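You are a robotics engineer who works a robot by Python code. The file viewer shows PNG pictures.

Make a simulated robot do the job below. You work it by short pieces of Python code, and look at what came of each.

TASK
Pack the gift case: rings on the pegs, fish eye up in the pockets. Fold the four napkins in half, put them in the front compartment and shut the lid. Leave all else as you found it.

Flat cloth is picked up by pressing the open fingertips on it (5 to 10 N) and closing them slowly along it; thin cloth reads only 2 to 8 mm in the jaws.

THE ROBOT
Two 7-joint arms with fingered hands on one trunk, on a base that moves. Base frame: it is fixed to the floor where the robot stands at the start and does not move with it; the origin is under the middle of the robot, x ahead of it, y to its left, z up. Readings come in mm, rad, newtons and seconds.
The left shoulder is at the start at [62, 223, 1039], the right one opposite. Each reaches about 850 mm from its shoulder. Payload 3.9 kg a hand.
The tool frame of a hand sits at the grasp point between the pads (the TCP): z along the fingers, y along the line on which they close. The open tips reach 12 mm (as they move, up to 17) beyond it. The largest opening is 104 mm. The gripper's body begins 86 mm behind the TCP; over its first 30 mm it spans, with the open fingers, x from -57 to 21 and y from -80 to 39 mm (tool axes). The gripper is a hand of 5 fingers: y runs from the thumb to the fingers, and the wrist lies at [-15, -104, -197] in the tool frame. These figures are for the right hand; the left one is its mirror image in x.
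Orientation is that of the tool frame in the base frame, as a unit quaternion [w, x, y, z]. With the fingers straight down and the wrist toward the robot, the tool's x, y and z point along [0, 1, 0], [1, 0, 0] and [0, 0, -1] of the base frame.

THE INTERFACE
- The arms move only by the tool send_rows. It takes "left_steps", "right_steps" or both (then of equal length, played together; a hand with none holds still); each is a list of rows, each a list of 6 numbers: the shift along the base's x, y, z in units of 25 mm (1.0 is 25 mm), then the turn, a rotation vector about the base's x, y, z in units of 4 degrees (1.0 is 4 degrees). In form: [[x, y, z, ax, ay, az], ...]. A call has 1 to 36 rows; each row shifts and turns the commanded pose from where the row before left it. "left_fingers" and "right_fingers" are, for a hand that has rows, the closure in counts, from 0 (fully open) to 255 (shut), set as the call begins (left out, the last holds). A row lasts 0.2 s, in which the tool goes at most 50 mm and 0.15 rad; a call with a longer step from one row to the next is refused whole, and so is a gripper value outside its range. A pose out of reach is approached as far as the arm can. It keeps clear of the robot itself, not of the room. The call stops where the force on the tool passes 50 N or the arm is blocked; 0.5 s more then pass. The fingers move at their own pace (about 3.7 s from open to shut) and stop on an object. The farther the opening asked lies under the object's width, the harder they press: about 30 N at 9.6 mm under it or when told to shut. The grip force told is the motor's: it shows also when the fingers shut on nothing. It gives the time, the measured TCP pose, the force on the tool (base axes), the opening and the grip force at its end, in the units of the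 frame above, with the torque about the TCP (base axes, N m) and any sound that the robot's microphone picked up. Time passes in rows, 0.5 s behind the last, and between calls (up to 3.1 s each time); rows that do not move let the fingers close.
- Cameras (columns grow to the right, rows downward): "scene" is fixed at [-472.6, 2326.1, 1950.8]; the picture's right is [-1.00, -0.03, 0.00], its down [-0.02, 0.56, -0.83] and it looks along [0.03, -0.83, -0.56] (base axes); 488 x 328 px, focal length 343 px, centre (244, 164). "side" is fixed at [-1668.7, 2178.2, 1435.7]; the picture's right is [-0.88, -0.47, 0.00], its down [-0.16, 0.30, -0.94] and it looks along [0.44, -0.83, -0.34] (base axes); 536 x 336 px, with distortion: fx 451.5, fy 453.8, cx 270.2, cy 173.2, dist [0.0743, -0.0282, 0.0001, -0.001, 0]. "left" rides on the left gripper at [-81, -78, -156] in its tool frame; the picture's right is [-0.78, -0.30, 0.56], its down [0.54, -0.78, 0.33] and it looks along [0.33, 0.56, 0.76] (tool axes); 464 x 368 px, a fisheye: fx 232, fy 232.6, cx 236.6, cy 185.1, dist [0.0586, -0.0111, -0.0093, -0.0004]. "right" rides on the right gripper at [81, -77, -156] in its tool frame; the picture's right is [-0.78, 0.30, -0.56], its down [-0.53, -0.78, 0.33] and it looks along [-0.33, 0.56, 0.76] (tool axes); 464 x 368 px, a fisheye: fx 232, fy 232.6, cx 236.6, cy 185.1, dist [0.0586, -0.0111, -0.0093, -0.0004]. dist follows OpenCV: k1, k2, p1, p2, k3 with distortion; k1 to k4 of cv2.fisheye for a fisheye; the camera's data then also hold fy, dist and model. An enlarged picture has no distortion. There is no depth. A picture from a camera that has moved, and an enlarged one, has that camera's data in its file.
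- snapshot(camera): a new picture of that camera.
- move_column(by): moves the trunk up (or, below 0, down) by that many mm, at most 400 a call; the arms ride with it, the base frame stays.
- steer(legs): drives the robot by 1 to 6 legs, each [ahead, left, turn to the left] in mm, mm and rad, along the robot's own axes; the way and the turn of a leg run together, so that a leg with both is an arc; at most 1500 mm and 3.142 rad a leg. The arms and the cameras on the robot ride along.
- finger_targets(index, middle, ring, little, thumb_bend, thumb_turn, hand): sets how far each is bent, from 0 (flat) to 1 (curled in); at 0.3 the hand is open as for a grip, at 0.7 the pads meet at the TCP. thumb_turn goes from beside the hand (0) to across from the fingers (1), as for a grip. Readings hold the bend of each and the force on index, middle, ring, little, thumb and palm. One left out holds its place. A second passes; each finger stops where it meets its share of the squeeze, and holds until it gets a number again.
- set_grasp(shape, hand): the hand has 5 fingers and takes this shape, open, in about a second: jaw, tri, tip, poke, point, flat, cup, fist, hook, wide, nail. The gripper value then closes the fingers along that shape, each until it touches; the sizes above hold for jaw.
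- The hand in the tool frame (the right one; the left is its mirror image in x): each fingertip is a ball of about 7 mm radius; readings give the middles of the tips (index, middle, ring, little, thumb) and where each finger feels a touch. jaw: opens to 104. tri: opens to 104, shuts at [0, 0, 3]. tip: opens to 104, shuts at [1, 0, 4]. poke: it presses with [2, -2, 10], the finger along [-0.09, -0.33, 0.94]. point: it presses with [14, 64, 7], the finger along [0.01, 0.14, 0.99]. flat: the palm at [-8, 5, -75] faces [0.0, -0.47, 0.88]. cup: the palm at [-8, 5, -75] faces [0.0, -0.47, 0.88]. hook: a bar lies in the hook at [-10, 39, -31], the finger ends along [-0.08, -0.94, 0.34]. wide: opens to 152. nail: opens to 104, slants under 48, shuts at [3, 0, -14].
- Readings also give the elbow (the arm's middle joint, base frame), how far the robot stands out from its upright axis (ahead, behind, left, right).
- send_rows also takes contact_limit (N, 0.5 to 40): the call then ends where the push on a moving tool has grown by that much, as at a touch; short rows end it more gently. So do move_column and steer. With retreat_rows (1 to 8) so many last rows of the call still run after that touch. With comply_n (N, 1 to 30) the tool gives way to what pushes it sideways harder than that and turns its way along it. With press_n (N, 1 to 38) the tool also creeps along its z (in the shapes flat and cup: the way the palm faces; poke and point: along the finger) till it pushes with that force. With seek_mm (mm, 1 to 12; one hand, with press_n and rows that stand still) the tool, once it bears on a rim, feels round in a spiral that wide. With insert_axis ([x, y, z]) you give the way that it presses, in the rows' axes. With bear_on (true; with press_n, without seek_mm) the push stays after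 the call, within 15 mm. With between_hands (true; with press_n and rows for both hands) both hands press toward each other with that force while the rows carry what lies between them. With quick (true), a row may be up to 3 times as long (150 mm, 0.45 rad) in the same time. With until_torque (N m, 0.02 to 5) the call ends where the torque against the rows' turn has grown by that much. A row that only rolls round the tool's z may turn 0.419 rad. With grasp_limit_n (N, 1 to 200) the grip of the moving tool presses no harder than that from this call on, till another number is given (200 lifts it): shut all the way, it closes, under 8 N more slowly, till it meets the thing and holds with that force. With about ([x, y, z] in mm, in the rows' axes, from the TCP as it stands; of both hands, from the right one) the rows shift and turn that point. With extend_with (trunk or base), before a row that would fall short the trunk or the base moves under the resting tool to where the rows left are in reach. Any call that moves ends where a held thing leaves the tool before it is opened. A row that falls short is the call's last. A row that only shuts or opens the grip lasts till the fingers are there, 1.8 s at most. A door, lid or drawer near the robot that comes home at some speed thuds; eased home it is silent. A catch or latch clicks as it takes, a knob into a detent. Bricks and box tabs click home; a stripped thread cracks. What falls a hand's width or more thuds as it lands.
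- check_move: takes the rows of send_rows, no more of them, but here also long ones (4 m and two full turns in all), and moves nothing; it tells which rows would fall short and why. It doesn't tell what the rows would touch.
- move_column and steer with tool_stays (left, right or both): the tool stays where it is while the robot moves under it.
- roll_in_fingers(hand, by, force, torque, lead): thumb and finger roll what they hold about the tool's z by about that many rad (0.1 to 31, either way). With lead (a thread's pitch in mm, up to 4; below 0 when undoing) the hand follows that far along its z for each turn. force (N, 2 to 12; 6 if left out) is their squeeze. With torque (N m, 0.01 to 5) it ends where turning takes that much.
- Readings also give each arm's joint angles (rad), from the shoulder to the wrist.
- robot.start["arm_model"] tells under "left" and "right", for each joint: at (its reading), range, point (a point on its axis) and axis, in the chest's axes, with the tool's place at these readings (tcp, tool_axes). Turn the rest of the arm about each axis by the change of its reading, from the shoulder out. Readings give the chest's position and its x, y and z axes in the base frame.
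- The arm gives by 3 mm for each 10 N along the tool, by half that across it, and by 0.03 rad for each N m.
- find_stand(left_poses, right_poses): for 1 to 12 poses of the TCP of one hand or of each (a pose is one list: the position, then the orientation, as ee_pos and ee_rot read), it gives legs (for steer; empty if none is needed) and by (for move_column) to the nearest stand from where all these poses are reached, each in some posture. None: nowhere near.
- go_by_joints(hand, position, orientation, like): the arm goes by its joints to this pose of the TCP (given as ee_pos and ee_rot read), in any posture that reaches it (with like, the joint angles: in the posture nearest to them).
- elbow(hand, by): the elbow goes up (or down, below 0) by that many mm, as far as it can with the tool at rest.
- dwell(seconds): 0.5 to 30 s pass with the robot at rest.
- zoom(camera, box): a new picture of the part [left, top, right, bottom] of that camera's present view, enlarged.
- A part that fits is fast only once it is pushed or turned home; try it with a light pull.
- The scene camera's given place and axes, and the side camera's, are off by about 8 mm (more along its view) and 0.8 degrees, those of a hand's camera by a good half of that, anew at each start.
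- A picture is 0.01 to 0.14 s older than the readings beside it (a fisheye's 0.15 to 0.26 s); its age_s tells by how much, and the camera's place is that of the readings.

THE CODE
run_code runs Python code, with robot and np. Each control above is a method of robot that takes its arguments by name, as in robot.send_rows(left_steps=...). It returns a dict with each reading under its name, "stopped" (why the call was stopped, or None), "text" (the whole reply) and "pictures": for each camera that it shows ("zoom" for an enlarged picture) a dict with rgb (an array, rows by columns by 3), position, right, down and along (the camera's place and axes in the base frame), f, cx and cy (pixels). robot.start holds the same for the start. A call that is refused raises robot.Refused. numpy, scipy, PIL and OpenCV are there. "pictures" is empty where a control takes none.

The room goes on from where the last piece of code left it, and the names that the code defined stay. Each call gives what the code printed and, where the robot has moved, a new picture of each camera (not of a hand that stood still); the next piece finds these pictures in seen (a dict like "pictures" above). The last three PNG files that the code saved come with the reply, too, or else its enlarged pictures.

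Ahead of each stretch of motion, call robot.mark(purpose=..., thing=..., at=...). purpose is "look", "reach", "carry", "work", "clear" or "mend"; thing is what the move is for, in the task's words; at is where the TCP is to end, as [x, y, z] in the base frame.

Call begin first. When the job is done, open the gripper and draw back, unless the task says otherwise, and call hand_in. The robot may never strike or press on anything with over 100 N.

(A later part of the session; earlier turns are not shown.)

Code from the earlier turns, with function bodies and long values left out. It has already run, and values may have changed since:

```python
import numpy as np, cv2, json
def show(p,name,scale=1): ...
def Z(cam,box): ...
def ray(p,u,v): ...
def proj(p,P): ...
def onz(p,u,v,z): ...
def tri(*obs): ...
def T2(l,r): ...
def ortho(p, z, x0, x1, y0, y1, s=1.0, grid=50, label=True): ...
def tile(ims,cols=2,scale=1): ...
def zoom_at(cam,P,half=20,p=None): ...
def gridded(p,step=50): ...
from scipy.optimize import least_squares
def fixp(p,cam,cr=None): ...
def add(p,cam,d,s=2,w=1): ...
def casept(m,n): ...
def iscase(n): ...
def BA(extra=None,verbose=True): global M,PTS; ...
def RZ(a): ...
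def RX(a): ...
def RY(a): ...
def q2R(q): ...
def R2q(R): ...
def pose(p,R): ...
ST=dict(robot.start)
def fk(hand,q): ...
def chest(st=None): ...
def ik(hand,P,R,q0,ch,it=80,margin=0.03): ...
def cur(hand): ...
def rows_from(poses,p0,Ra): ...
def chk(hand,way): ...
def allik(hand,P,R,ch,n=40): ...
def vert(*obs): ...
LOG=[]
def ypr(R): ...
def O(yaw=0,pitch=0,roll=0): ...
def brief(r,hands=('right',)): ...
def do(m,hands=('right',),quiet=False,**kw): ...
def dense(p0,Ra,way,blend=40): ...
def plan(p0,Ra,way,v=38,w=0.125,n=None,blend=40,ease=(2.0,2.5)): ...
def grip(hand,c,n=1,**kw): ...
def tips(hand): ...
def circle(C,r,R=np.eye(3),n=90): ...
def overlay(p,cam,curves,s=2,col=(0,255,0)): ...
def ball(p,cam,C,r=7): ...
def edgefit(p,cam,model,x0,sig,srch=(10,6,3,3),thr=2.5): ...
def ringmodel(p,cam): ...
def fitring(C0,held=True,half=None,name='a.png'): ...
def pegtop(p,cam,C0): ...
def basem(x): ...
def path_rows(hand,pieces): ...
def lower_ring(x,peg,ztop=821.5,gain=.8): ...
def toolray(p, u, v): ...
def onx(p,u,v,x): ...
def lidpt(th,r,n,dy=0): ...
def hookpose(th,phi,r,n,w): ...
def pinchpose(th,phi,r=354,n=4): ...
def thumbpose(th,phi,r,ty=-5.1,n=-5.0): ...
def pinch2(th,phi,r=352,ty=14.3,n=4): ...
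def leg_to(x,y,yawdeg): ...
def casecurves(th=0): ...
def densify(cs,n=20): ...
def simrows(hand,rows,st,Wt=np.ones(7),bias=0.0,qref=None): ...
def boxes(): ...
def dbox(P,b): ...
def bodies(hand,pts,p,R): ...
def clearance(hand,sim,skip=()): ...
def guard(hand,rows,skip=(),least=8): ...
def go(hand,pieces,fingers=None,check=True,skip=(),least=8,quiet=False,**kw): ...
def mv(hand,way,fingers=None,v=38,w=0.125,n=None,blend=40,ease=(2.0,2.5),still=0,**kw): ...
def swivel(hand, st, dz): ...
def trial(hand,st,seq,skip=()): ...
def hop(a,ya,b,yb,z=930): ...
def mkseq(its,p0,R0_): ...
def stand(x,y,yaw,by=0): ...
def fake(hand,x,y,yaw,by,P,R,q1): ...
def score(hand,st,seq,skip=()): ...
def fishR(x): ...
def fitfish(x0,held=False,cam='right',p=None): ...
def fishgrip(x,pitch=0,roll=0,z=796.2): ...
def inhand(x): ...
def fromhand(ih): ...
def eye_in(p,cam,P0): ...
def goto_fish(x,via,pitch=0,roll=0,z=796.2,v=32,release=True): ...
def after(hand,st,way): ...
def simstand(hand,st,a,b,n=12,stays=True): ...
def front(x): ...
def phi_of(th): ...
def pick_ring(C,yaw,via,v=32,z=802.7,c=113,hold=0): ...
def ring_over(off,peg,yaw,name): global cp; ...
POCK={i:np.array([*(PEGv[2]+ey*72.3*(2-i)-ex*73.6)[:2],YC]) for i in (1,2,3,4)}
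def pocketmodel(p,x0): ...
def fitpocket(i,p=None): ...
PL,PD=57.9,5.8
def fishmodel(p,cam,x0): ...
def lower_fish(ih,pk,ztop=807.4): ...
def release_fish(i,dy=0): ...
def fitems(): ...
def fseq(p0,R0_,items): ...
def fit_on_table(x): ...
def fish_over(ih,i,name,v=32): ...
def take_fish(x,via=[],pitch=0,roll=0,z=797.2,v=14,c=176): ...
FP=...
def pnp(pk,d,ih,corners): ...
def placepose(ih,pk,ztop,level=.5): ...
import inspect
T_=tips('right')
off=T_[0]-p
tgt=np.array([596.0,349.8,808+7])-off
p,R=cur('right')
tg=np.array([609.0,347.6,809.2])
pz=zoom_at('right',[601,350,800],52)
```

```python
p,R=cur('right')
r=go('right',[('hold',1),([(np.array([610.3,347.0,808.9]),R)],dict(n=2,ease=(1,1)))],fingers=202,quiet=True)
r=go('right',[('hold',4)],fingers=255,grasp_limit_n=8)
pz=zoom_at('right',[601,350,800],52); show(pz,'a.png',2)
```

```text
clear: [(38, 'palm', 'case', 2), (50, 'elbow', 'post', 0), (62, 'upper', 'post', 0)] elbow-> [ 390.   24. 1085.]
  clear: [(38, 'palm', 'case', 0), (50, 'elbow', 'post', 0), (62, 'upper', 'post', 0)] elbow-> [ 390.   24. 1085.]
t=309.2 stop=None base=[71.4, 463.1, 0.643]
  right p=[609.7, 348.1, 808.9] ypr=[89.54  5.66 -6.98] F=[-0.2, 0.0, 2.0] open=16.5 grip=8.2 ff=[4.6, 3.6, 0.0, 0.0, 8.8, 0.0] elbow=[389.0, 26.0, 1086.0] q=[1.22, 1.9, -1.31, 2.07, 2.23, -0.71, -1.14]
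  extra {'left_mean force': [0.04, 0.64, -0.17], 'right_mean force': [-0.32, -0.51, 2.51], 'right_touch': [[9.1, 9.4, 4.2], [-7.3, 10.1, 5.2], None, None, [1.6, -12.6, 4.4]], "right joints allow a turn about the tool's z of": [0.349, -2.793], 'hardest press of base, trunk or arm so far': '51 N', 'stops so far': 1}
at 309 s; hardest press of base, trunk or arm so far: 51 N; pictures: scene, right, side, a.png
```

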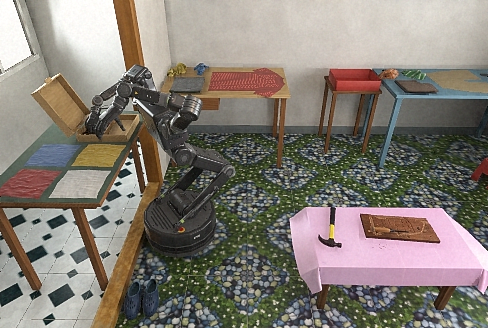

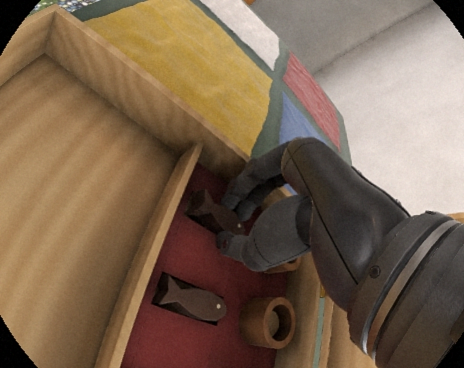

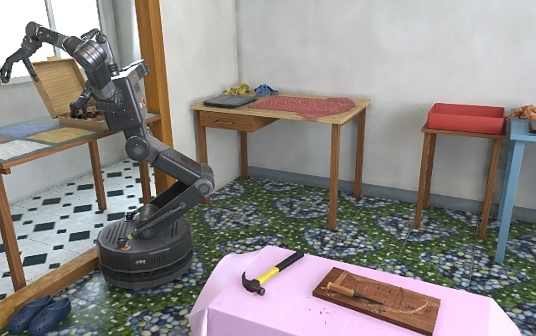

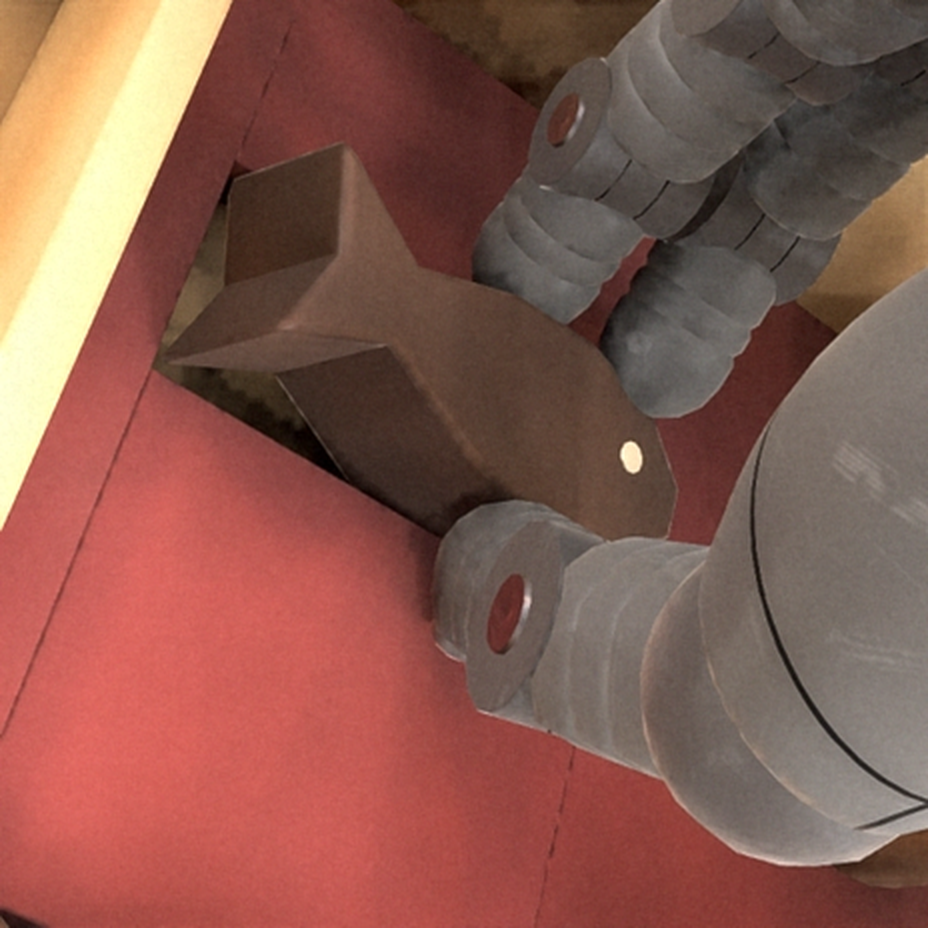

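```python
p,R=cur('right'); c0=np.array([609.,340,793.2]); Rr=RY(-4)
print(Rr@np.array([-30,0,0]))
p2_=c0+Rr@(p-c0)+[1.0,0,0.3]
r=go('right',[([(p+[1.0,0,.3],R,0.3),(p2_,Rr@R)],dict(n=4,ease=(1,1)))])
pz=zoom_at('right',[601,350,800],52); show(pz,'a.png',2)
```

```text
[-29.93   0.    -2.09]
  clear: [(37, 'palm', 'case', 3), (48, 'elbow', 'post', 3), (60, 'upper', 'post', 3)] elbow-> [ 383.   22. 1090.]
t=310.3 stop=None base=[71.4, 463.1, 0.643]
  right p=[609.4, 348.4, 809.3] ypr=[ 89.75   5.78 -11.02] F=[-0.1, -0.7, 2.2] open=15.0 grip=8.2 ff=[4.7, 3.3, 0.1, 0.0, 9.4, 0.0] elbow=[381.0, 24.0, 1091.0] q=[1.22, 1.93, -1.33, 2.12, 2.19, -0.63, -1.15]
  extra {'right_touch': [[8.4, 10.2, 3.8], [-7.5, 10.3, 6.1], None, None, [0.8, -11.4, 4.0]], "right joints allow a turn about the tool's z of": [0.349, -2.967], 'hardest press of base, trunk or arm so far': '51 N', 'stops so far': 1}
at 310 s; hardest press of base, trunk or arm so far: 51 N; pictures: scene, right, side, a.png
```

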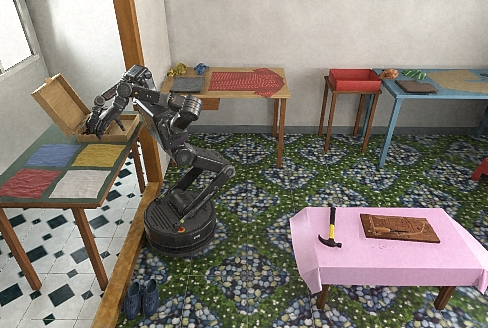

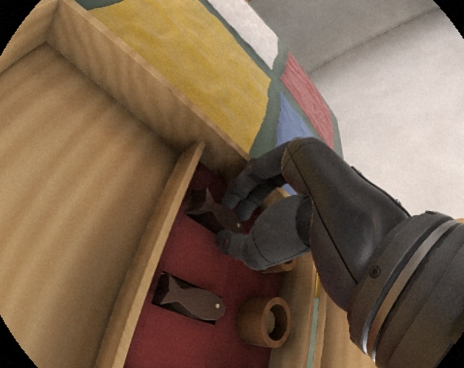

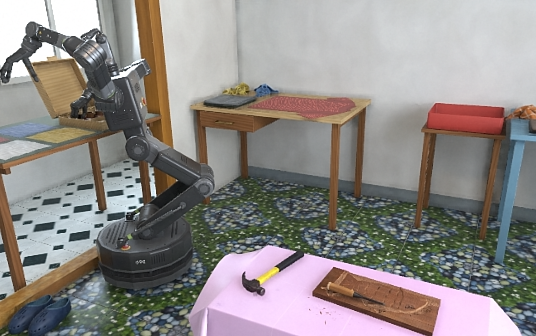

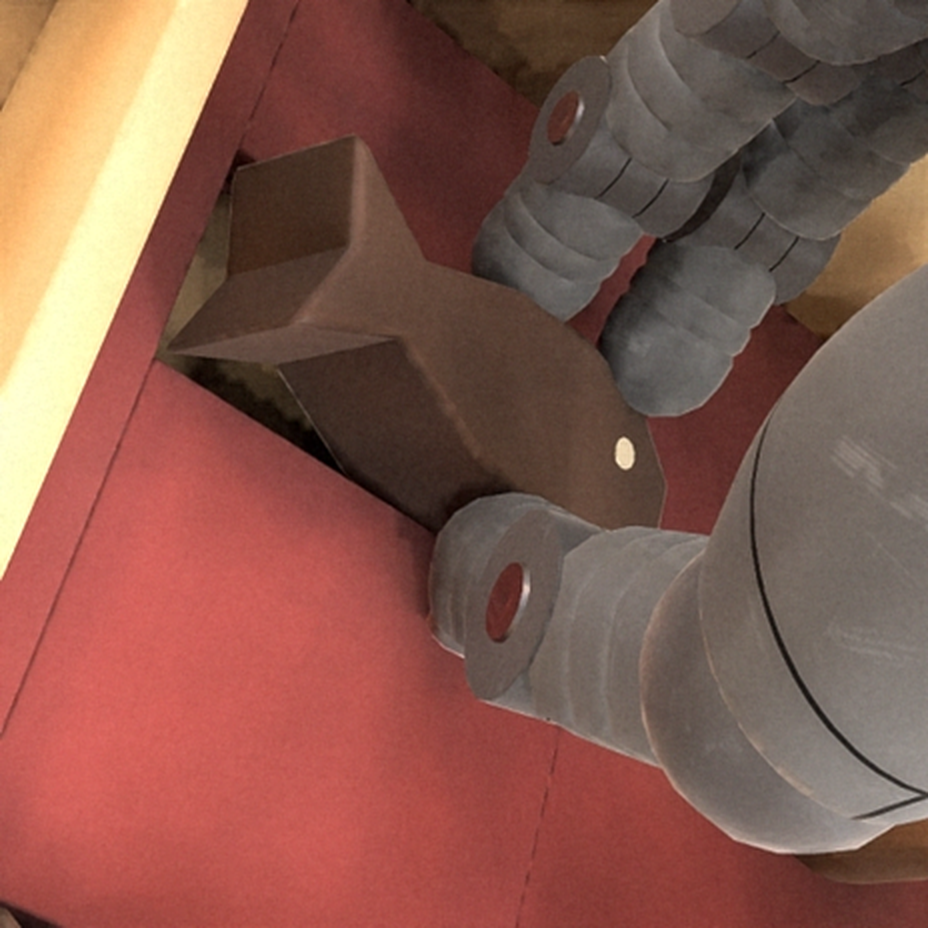

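```python
def pnp2(pk,d,corners,x0):
    q=fixp(pk,'right'); fp=np.array([FP[k] for k in d]); fu=np.array(list(d.values()))/2
    s_=least_squares(lambda x:np.r_[(proj(q,x[:3]+fp@fishR(x).T)-fu).ravel(),(x[2]-x0[2])/2],x0); xs=s_.x; print('fish',xs,'rms',s_.fun.std().round(2))
    ca,cb,cc=[onz(q,u/2,v/2,793.2) for u,v in corners]; yaw=np.degrees(np.arctan2(*(cc-cb)[1::-1])); c_=(ca+cb)/2+RZ(yaw)@[PL/2,0,0]
    print('pocket',c_,yaw,'width',np.linalg.norm(ca-cb))
    Rf=fishR(xs)
    for k,v in dict(tailL=[-27.3,10,-18.2],tailR=[-27.3,-10,-18.2],midR=[10,-10.4,-18.2],midL=[10,10.4,-18.2],noseL=[27.5,3,-18.2],noseR=[27.5,-3,-18.2]).items():
        w=xs[:3]+Rf@v; print(k, RZ(-yaw)@(w-np.r_[c_[:2],793.2]))
    return xs
xs=pnp2(pz,dict(tl=(358,137), tn=(350,247), br=(168,352), bl=(236,168), bn=(229,275), bw=(275,365), tw=(396,338), lw=(424,260), eye=(624,452), l1=(521,292), nl=(666,482)),[(240,150),(155,360),(437,535)],np.array([601,350,807,1,0,5.]))
pA=zoom_at('right',[577,350,795],22); show(pA,'a.png',2)
```

```text
fish [603.03 351.6  804.68   1.8    2.96   5.64] rms 2.02
pocket [600.81 351.07 793.2 ] 2.8994939192655678 width 24.69810059378368
tailL [-26.44  11.89  -3.42]
tailR [-26.88  -8.08  -4.52]
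midR [10.24 -9.09 -8.14]
midL [10.69 11.67 -7.  ]
noseL [27.94  4.   -9.09]
noseR [27.81 -1.99 -9.42]
at 310 s; hardest press of base, trunk or arm so far: 51 N; pictures: a.png
```

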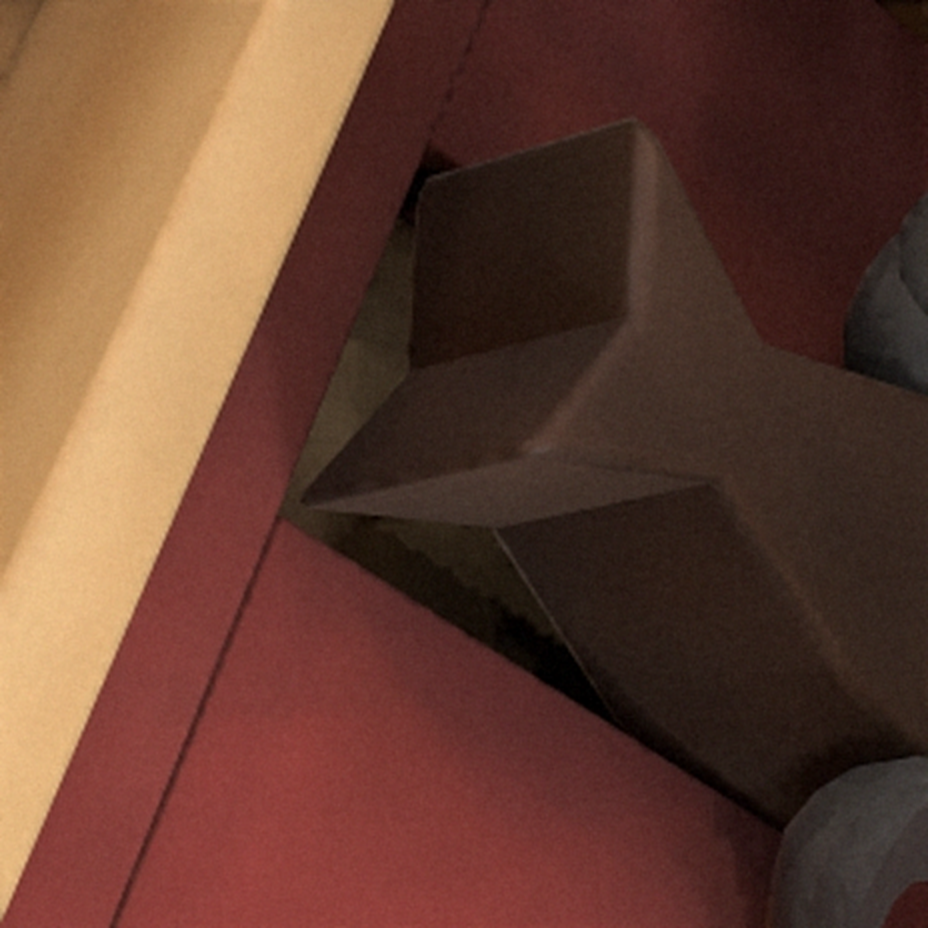

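```python
p,R=cur('right')
robot.mark(purpose='clear',thing='fish',at=[611.,340.,862.])
go('right',[([(p+[0,0,.6],R)],dict(n=1)),('hold',2),([(p+[0,-1,14],R,6),(p+[2,-8,54],R)],dict(v=20,ease=(2,1)))],fingers=198,quiet=True)
x0=np.r_[POCK[1][:2],804.8,POCK[1][2],0,0]; x,info,pz,m=fitfish(x0,held=True); print('  in pocket',x,info)
pz=zoom_at('right',[601,350,800],52); show(pz,'a.png',2)
```

```text
clear: [(38, 'palm', 'case', 0), (43, 'elbow', 'post', 7), (55, 'upper', 'post', 7)] elbow-> [ 366.   17. 1097.]
  in pocket [599.4  348.16 806.2    1.25   3.23  -0.03] (132, 143, 0.49)
at 313 s; hardest press of base, trunk or arm so far: 51 N; pictures: scene, right, side, a.png
```

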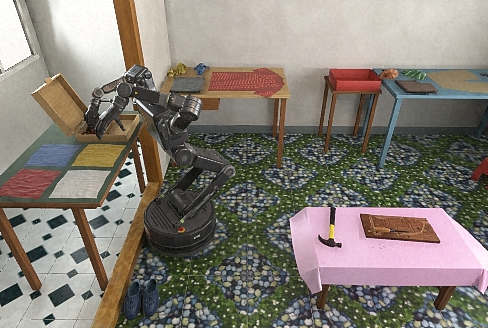

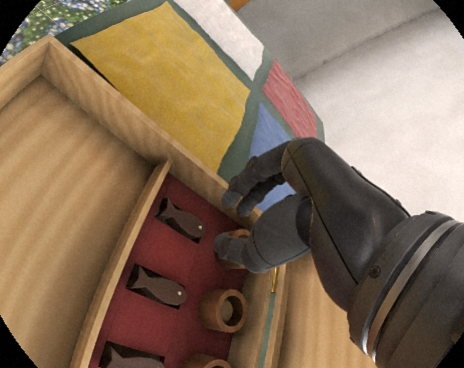

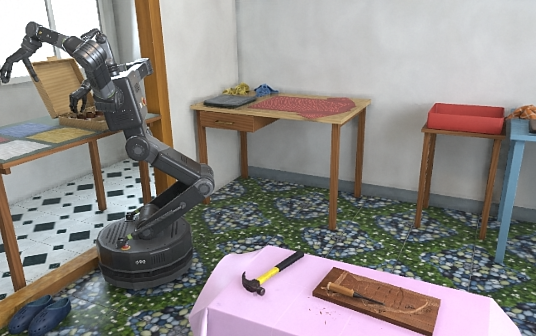

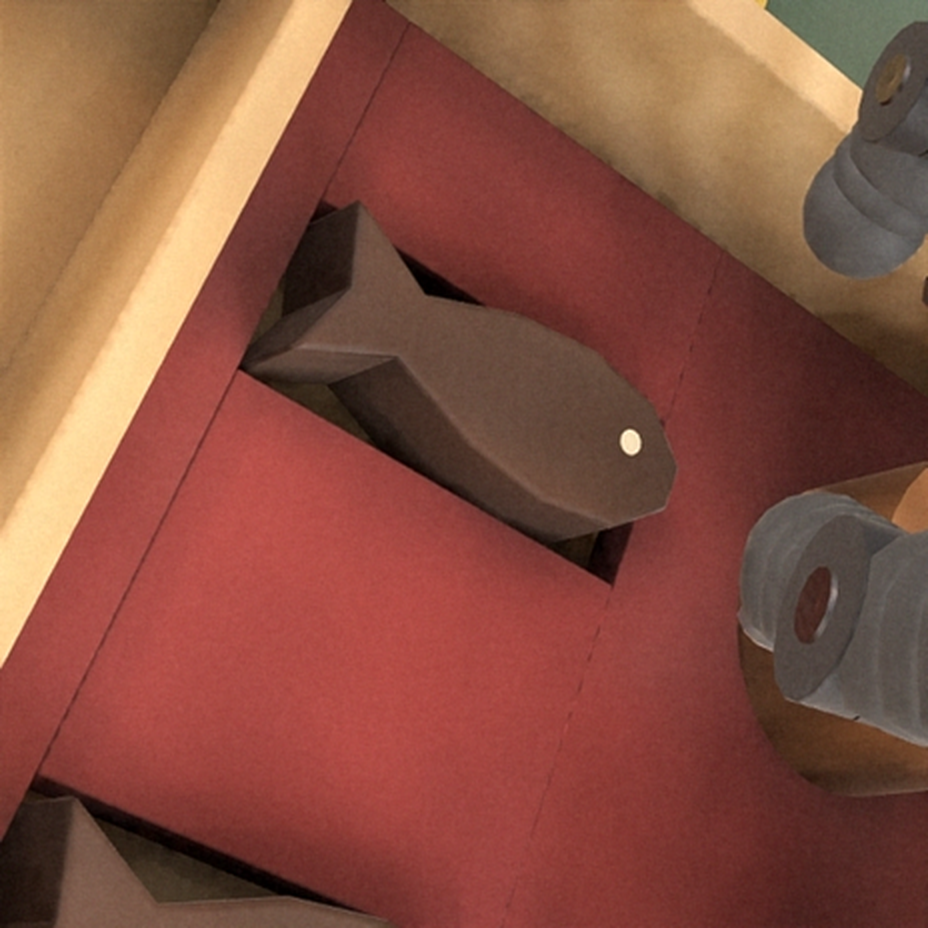

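```python
pl=robot.snapshot(camera='left')['pictures']['left']; pr=robot.snapshot(camera='right')['pictures']['right']
show(pl,'a.png',2)
print(cur('left')[0], ypr(cur('left')[1]))
```

```text
[ 224.5  909.6 1142.9] [37.13  0.36 -0.21]
at 313 s; hardest press of base, trunk or arm so far: 51 N; pictures: a.png
```

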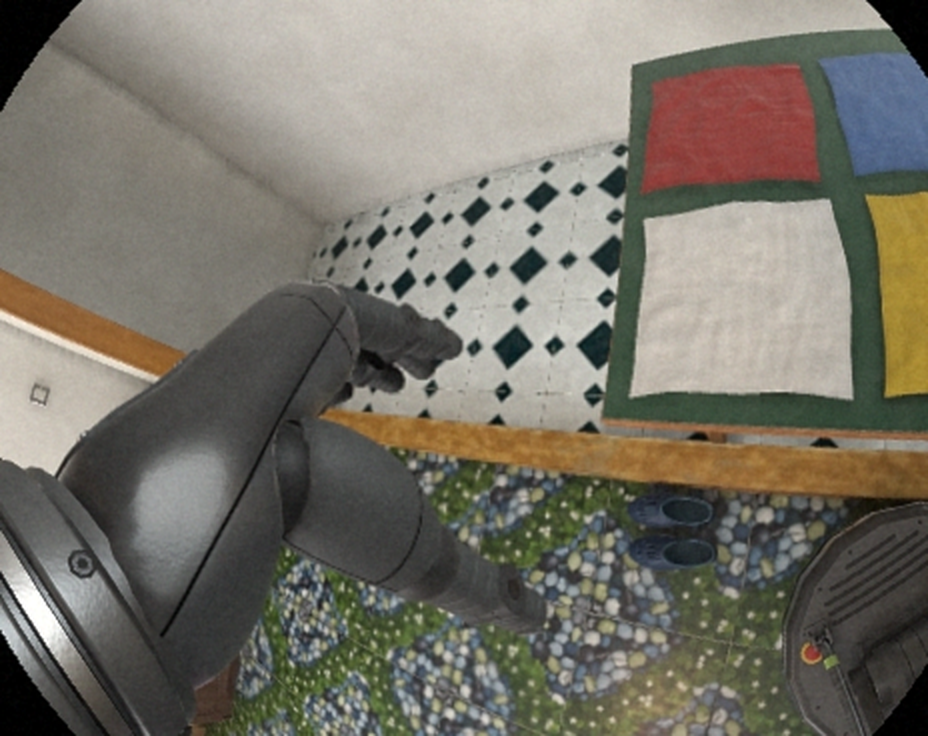

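```python
a=ortho(fixp(pl,'left'),782,300,1020,380,1040,1.3,50); show(a,'a.png')
b=ortho(fixp(pr,'right'),782,300,1020,380,1040,1.3,50); show(b,'b.png')
ps=zoom_at('scene',[640,650,780],50); show(ps,'c.png',2)
```

```text
at 313 s; hardest press of base, trunk or arm so far: 51 N; pictures: a.png, b.png, c.png
```

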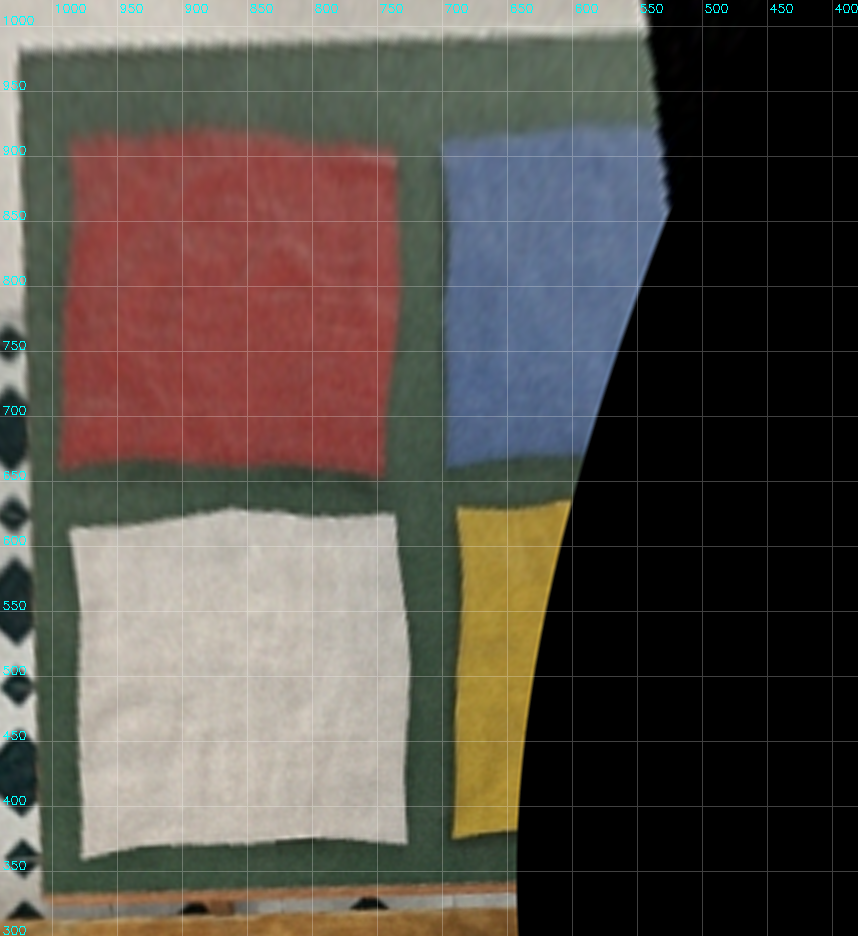

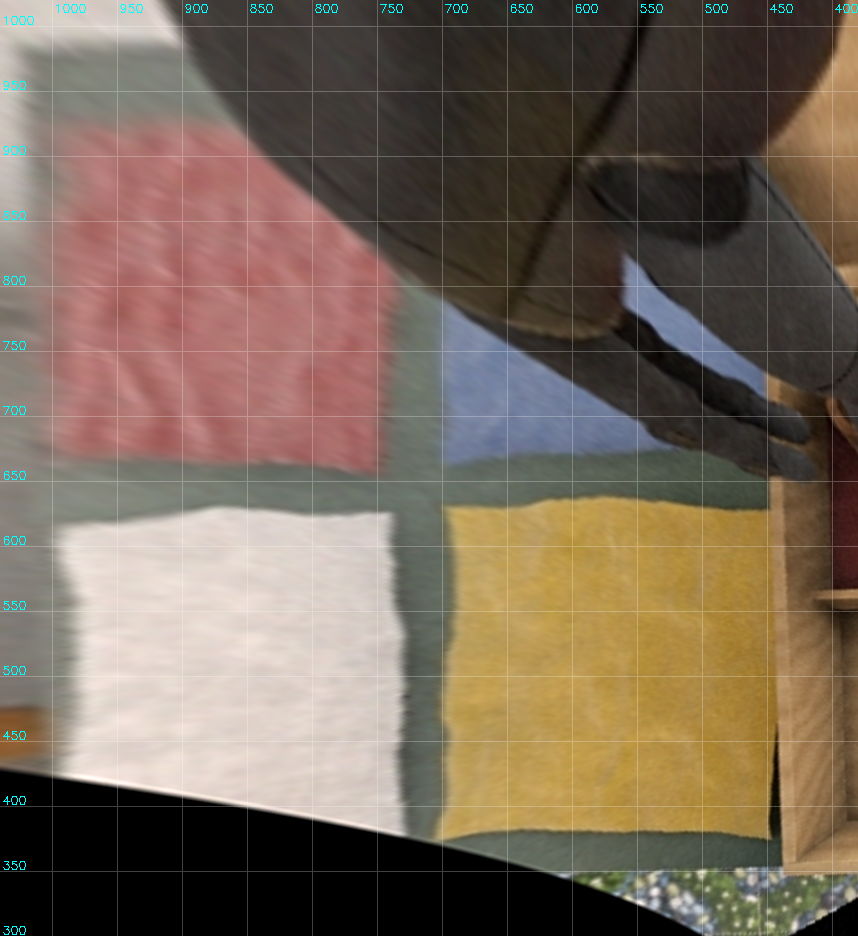

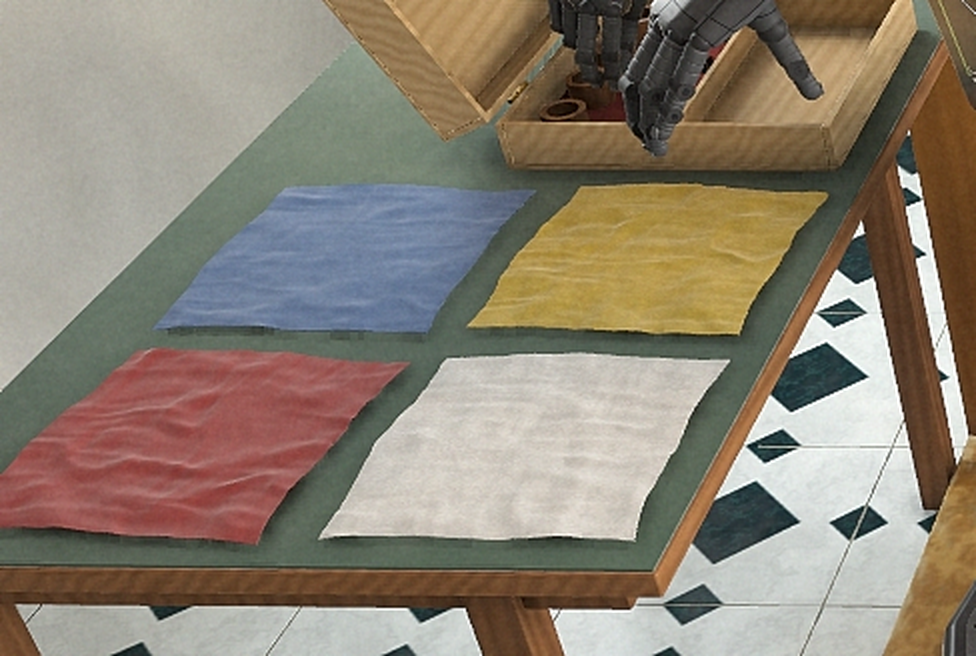

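```python
rows=[]
for m,kw,r in LOG:
    if r.get('right_shape')=='tri' and 'right_fingertips' in r and max(r['right_finger forces'])<0.5:
        t=np.array(r['right_fingertips']); rows.append(np.r_[r['right_opening'],t[0],t[1],t[4]])
rows=np.array(rows); rows=rows[np.argsort(rows[:,0])]
last=-9
for r_ in rows:
    if r_[0]-last>2: print(r_); last=r_[0]
print(ST['right_fingertips'])
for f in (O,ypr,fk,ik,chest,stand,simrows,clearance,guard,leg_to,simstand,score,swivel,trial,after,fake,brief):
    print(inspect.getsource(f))
pl_,Rl_=cur('left')
show(zoom_at('side',pl_+Rl_@[-40,-70,-130],40),'a.png',2); show(zoom_at('scene',pl_+Rl_@[-40,-70,-130],40),'b.png',2)
```

```text
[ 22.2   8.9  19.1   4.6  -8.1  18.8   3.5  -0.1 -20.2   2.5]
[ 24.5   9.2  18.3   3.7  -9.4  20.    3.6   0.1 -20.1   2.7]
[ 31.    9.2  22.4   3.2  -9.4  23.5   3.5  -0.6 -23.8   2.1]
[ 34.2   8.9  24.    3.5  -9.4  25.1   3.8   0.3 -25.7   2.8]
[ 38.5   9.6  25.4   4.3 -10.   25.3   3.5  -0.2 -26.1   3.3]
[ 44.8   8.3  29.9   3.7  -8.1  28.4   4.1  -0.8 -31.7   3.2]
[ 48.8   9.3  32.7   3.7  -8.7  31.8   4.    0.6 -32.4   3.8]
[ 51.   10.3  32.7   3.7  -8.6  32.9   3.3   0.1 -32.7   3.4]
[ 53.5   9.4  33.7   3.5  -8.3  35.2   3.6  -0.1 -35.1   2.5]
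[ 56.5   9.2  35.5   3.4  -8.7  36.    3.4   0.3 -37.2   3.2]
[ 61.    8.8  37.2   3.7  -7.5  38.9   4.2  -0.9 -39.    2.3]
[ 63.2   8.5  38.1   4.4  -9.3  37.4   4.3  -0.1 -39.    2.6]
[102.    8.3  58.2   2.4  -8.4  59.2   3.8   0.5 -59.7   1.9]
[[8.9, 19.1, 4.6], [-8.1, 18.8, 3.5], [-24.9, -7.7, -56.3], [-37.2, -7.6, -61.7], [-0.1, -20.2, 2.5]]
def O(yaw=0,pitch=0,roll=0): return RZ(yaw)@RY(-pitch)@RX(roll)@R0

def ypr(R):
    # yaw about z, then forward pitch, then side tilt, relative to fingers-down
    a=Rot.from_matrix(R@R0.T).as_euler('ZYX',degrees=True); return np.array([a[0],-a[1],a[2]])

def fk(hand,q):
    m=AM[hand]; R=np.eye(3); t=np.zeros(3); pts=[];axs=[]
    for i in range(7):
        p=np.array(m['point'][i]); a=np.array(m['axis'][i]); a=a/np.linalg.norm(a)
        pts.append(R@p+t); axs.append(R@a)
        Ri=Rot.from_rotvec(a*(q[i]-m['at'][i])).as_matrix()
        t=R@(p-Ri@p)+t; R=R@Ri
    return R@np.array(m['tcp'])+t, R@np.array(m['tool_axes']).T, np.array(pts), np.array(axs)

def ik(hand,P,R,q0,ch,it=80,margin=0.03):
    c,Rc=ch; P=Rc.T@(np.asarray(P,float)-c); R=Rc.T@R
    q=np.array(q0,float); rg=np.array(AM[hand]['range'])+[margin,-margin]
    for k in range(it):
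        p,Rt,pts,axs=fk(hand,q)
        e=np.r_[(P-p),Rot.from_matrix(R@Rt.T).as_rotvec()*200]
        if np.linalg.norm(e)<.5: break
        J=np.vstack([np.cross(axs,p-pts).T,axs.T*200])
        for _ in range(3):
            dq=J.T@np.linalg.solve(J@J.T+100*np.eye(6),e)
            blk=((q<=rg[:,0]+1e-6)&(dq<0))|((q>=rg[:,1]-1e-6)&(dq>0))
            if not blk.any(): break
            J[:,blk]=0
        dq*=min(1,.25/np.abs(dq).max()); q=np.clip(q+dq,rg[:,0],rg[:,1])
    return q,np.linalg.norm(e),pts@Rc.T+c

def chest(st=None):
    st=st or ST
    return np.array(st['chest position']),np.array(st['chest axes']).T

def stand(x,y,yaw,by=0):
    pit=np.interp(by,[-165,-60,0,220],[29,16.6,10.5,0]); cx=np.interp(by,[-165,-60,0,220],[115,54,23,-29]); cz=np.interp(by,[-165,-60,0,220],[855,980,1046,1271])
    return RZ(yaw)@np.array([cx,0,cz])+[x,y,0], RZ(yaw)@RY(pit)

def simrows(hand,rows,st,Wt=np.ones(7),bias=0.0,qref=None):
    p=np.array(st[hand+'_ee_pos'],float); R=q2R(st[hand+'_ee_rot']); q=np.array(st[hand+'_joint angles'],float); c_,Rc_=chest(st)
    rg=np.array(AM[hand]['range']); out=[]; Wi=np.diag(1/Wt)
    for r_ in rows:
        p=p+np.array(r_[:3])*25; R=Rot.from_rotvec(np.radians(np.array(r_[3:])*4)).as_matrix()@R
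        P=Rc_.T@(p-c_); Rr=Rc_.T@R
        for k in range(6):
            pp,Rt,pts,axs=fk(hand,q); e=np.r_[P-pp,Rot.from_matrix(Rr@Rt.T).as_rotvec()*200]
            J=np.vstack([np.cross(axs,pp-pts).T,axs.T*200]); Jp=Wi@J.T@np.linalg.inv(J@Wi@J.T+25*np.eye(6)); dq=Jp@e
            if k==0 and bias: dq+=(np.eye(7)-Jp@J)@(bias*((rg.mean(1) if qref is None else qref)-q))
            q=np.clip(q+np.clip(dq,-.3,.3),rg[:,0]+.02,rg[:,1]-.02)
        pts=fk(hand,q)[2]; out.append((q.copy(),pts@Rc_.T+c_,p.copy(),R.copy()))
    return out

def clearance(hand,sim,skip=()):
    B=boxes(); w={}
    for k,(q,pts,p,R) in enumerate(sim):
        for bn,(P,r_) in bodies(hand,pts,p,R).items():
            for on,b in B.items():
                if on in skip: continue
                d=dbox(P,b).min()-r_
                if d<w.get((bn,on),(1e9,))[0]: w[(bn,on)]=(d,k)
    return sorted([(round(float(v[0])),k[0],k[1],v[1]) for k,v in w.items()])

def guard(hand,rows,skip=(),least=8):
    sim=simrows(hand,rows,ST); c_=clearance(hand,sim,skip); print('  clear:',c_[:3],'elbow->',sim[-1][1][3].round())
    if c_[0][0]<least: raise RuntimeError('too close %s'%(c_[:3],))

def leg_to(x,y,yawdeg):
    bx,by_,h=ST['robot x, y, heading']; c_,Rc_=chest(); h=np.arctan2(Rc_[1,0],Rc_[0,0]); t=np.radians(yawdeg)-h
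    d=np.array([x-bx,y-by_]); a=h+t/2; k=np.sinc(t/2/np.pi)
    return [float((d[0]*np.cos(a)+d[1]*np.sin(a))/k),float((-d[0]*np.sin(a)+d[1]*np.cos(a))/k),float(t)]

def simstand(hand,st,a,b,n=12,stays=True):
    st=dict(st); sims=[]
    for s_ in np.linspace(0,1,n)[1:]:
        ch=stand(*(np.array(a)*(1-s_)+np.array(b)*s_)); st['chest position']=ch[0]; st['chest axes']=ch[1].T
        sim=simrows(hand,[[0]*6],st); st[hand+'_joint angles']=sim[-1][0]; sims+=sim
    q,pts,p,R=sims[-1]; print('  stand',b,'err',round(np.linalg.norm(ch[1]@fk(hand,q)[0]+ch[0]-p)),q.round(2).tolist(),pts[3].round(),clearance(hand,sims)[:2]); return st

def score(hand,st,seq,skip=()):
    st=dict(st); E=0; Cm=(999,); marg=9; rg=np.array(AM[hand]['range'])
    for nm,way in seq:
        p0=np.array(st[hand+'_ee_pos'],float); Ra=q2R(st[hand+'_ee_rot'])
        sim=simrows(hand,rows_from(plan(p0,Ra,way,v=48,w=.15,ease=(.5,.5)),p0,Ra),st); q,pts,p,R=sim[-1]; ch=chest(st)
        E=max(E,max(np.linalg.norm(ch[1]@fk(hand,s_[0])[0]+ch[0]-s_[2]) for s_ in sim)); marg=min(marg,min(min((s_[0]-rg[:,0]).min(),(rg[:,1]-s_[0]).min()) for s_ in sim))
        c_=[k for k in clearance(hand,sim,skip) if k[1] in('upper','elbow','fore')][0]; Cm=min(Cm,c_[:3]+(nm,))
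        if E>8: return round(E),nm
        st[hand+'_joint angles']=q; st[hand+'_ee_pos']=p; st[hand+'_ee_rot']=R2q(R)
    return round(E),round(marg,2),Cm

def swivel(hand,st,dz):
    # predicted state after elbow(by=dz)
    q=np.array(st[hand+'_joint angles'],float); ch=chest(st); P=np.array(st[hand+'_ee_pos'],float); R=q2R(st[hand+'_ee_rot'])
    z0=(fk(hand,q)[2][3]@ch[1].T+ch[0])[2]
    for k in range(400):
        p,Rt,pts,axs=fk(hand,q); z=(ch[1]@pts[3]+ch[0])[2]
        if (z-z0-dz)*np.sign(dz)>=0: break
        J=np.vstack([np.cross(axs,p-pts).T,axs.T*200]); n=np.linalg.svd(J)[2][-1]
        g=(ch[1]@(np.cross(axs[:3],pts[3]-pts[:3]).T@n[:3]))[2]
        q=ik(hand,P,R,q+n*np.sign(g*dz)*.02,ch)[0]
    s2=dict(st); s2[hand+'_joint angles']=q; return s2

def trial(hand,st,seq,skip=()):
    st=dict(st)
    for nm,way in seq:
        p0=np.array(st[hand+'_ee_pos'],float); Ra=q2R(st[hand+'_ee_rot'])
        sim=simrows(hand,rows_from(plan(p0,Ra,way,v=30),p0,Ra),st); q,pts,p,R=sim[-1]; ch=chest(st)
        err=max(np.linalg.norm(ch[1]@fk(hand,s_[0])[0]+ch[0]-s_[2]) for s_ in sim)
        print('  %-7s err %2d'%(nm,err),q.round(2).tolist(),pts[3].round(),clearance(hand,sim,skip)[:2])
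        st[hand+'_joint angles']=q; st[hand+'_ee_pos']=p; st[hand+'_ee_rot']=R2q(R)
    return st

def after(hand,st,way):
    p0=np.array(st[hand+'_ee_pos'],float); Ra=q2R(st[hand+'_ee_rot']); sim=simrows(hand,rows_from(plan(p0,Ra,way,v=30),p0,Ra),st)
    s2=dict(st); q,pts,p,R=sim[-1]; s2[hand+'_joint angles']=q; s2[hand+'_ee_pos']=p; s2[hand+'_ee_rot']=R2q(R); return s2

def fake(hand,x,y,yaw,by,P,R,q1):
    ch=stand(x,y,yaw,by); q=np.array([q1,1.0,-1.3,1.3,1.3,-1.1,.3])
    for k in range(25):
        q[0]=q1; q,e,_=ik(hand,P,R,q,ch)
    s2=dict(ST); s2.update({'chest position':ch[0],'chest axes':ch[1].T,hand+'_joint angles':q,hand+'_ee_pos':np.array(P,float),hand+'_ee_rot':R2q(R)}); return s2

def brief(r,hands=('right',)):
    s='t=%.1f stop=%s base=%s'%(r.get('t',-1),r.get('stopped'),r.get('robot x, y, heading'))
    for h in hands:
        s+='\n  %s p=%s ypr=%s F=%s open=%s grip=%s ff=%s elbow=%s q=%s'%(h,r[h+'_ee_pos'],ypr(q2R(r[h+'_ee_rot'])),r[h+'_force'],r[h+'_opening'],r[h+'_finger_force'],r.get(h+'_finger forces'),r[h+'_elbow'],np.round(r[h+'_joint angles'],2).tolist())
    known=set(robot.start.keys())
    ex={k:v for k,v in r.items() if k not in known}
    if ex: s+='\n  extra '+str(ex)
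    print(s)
at 313 s; hardest press of base, trunk or arm so far: 51 N; pictures: a.png, b.png
```

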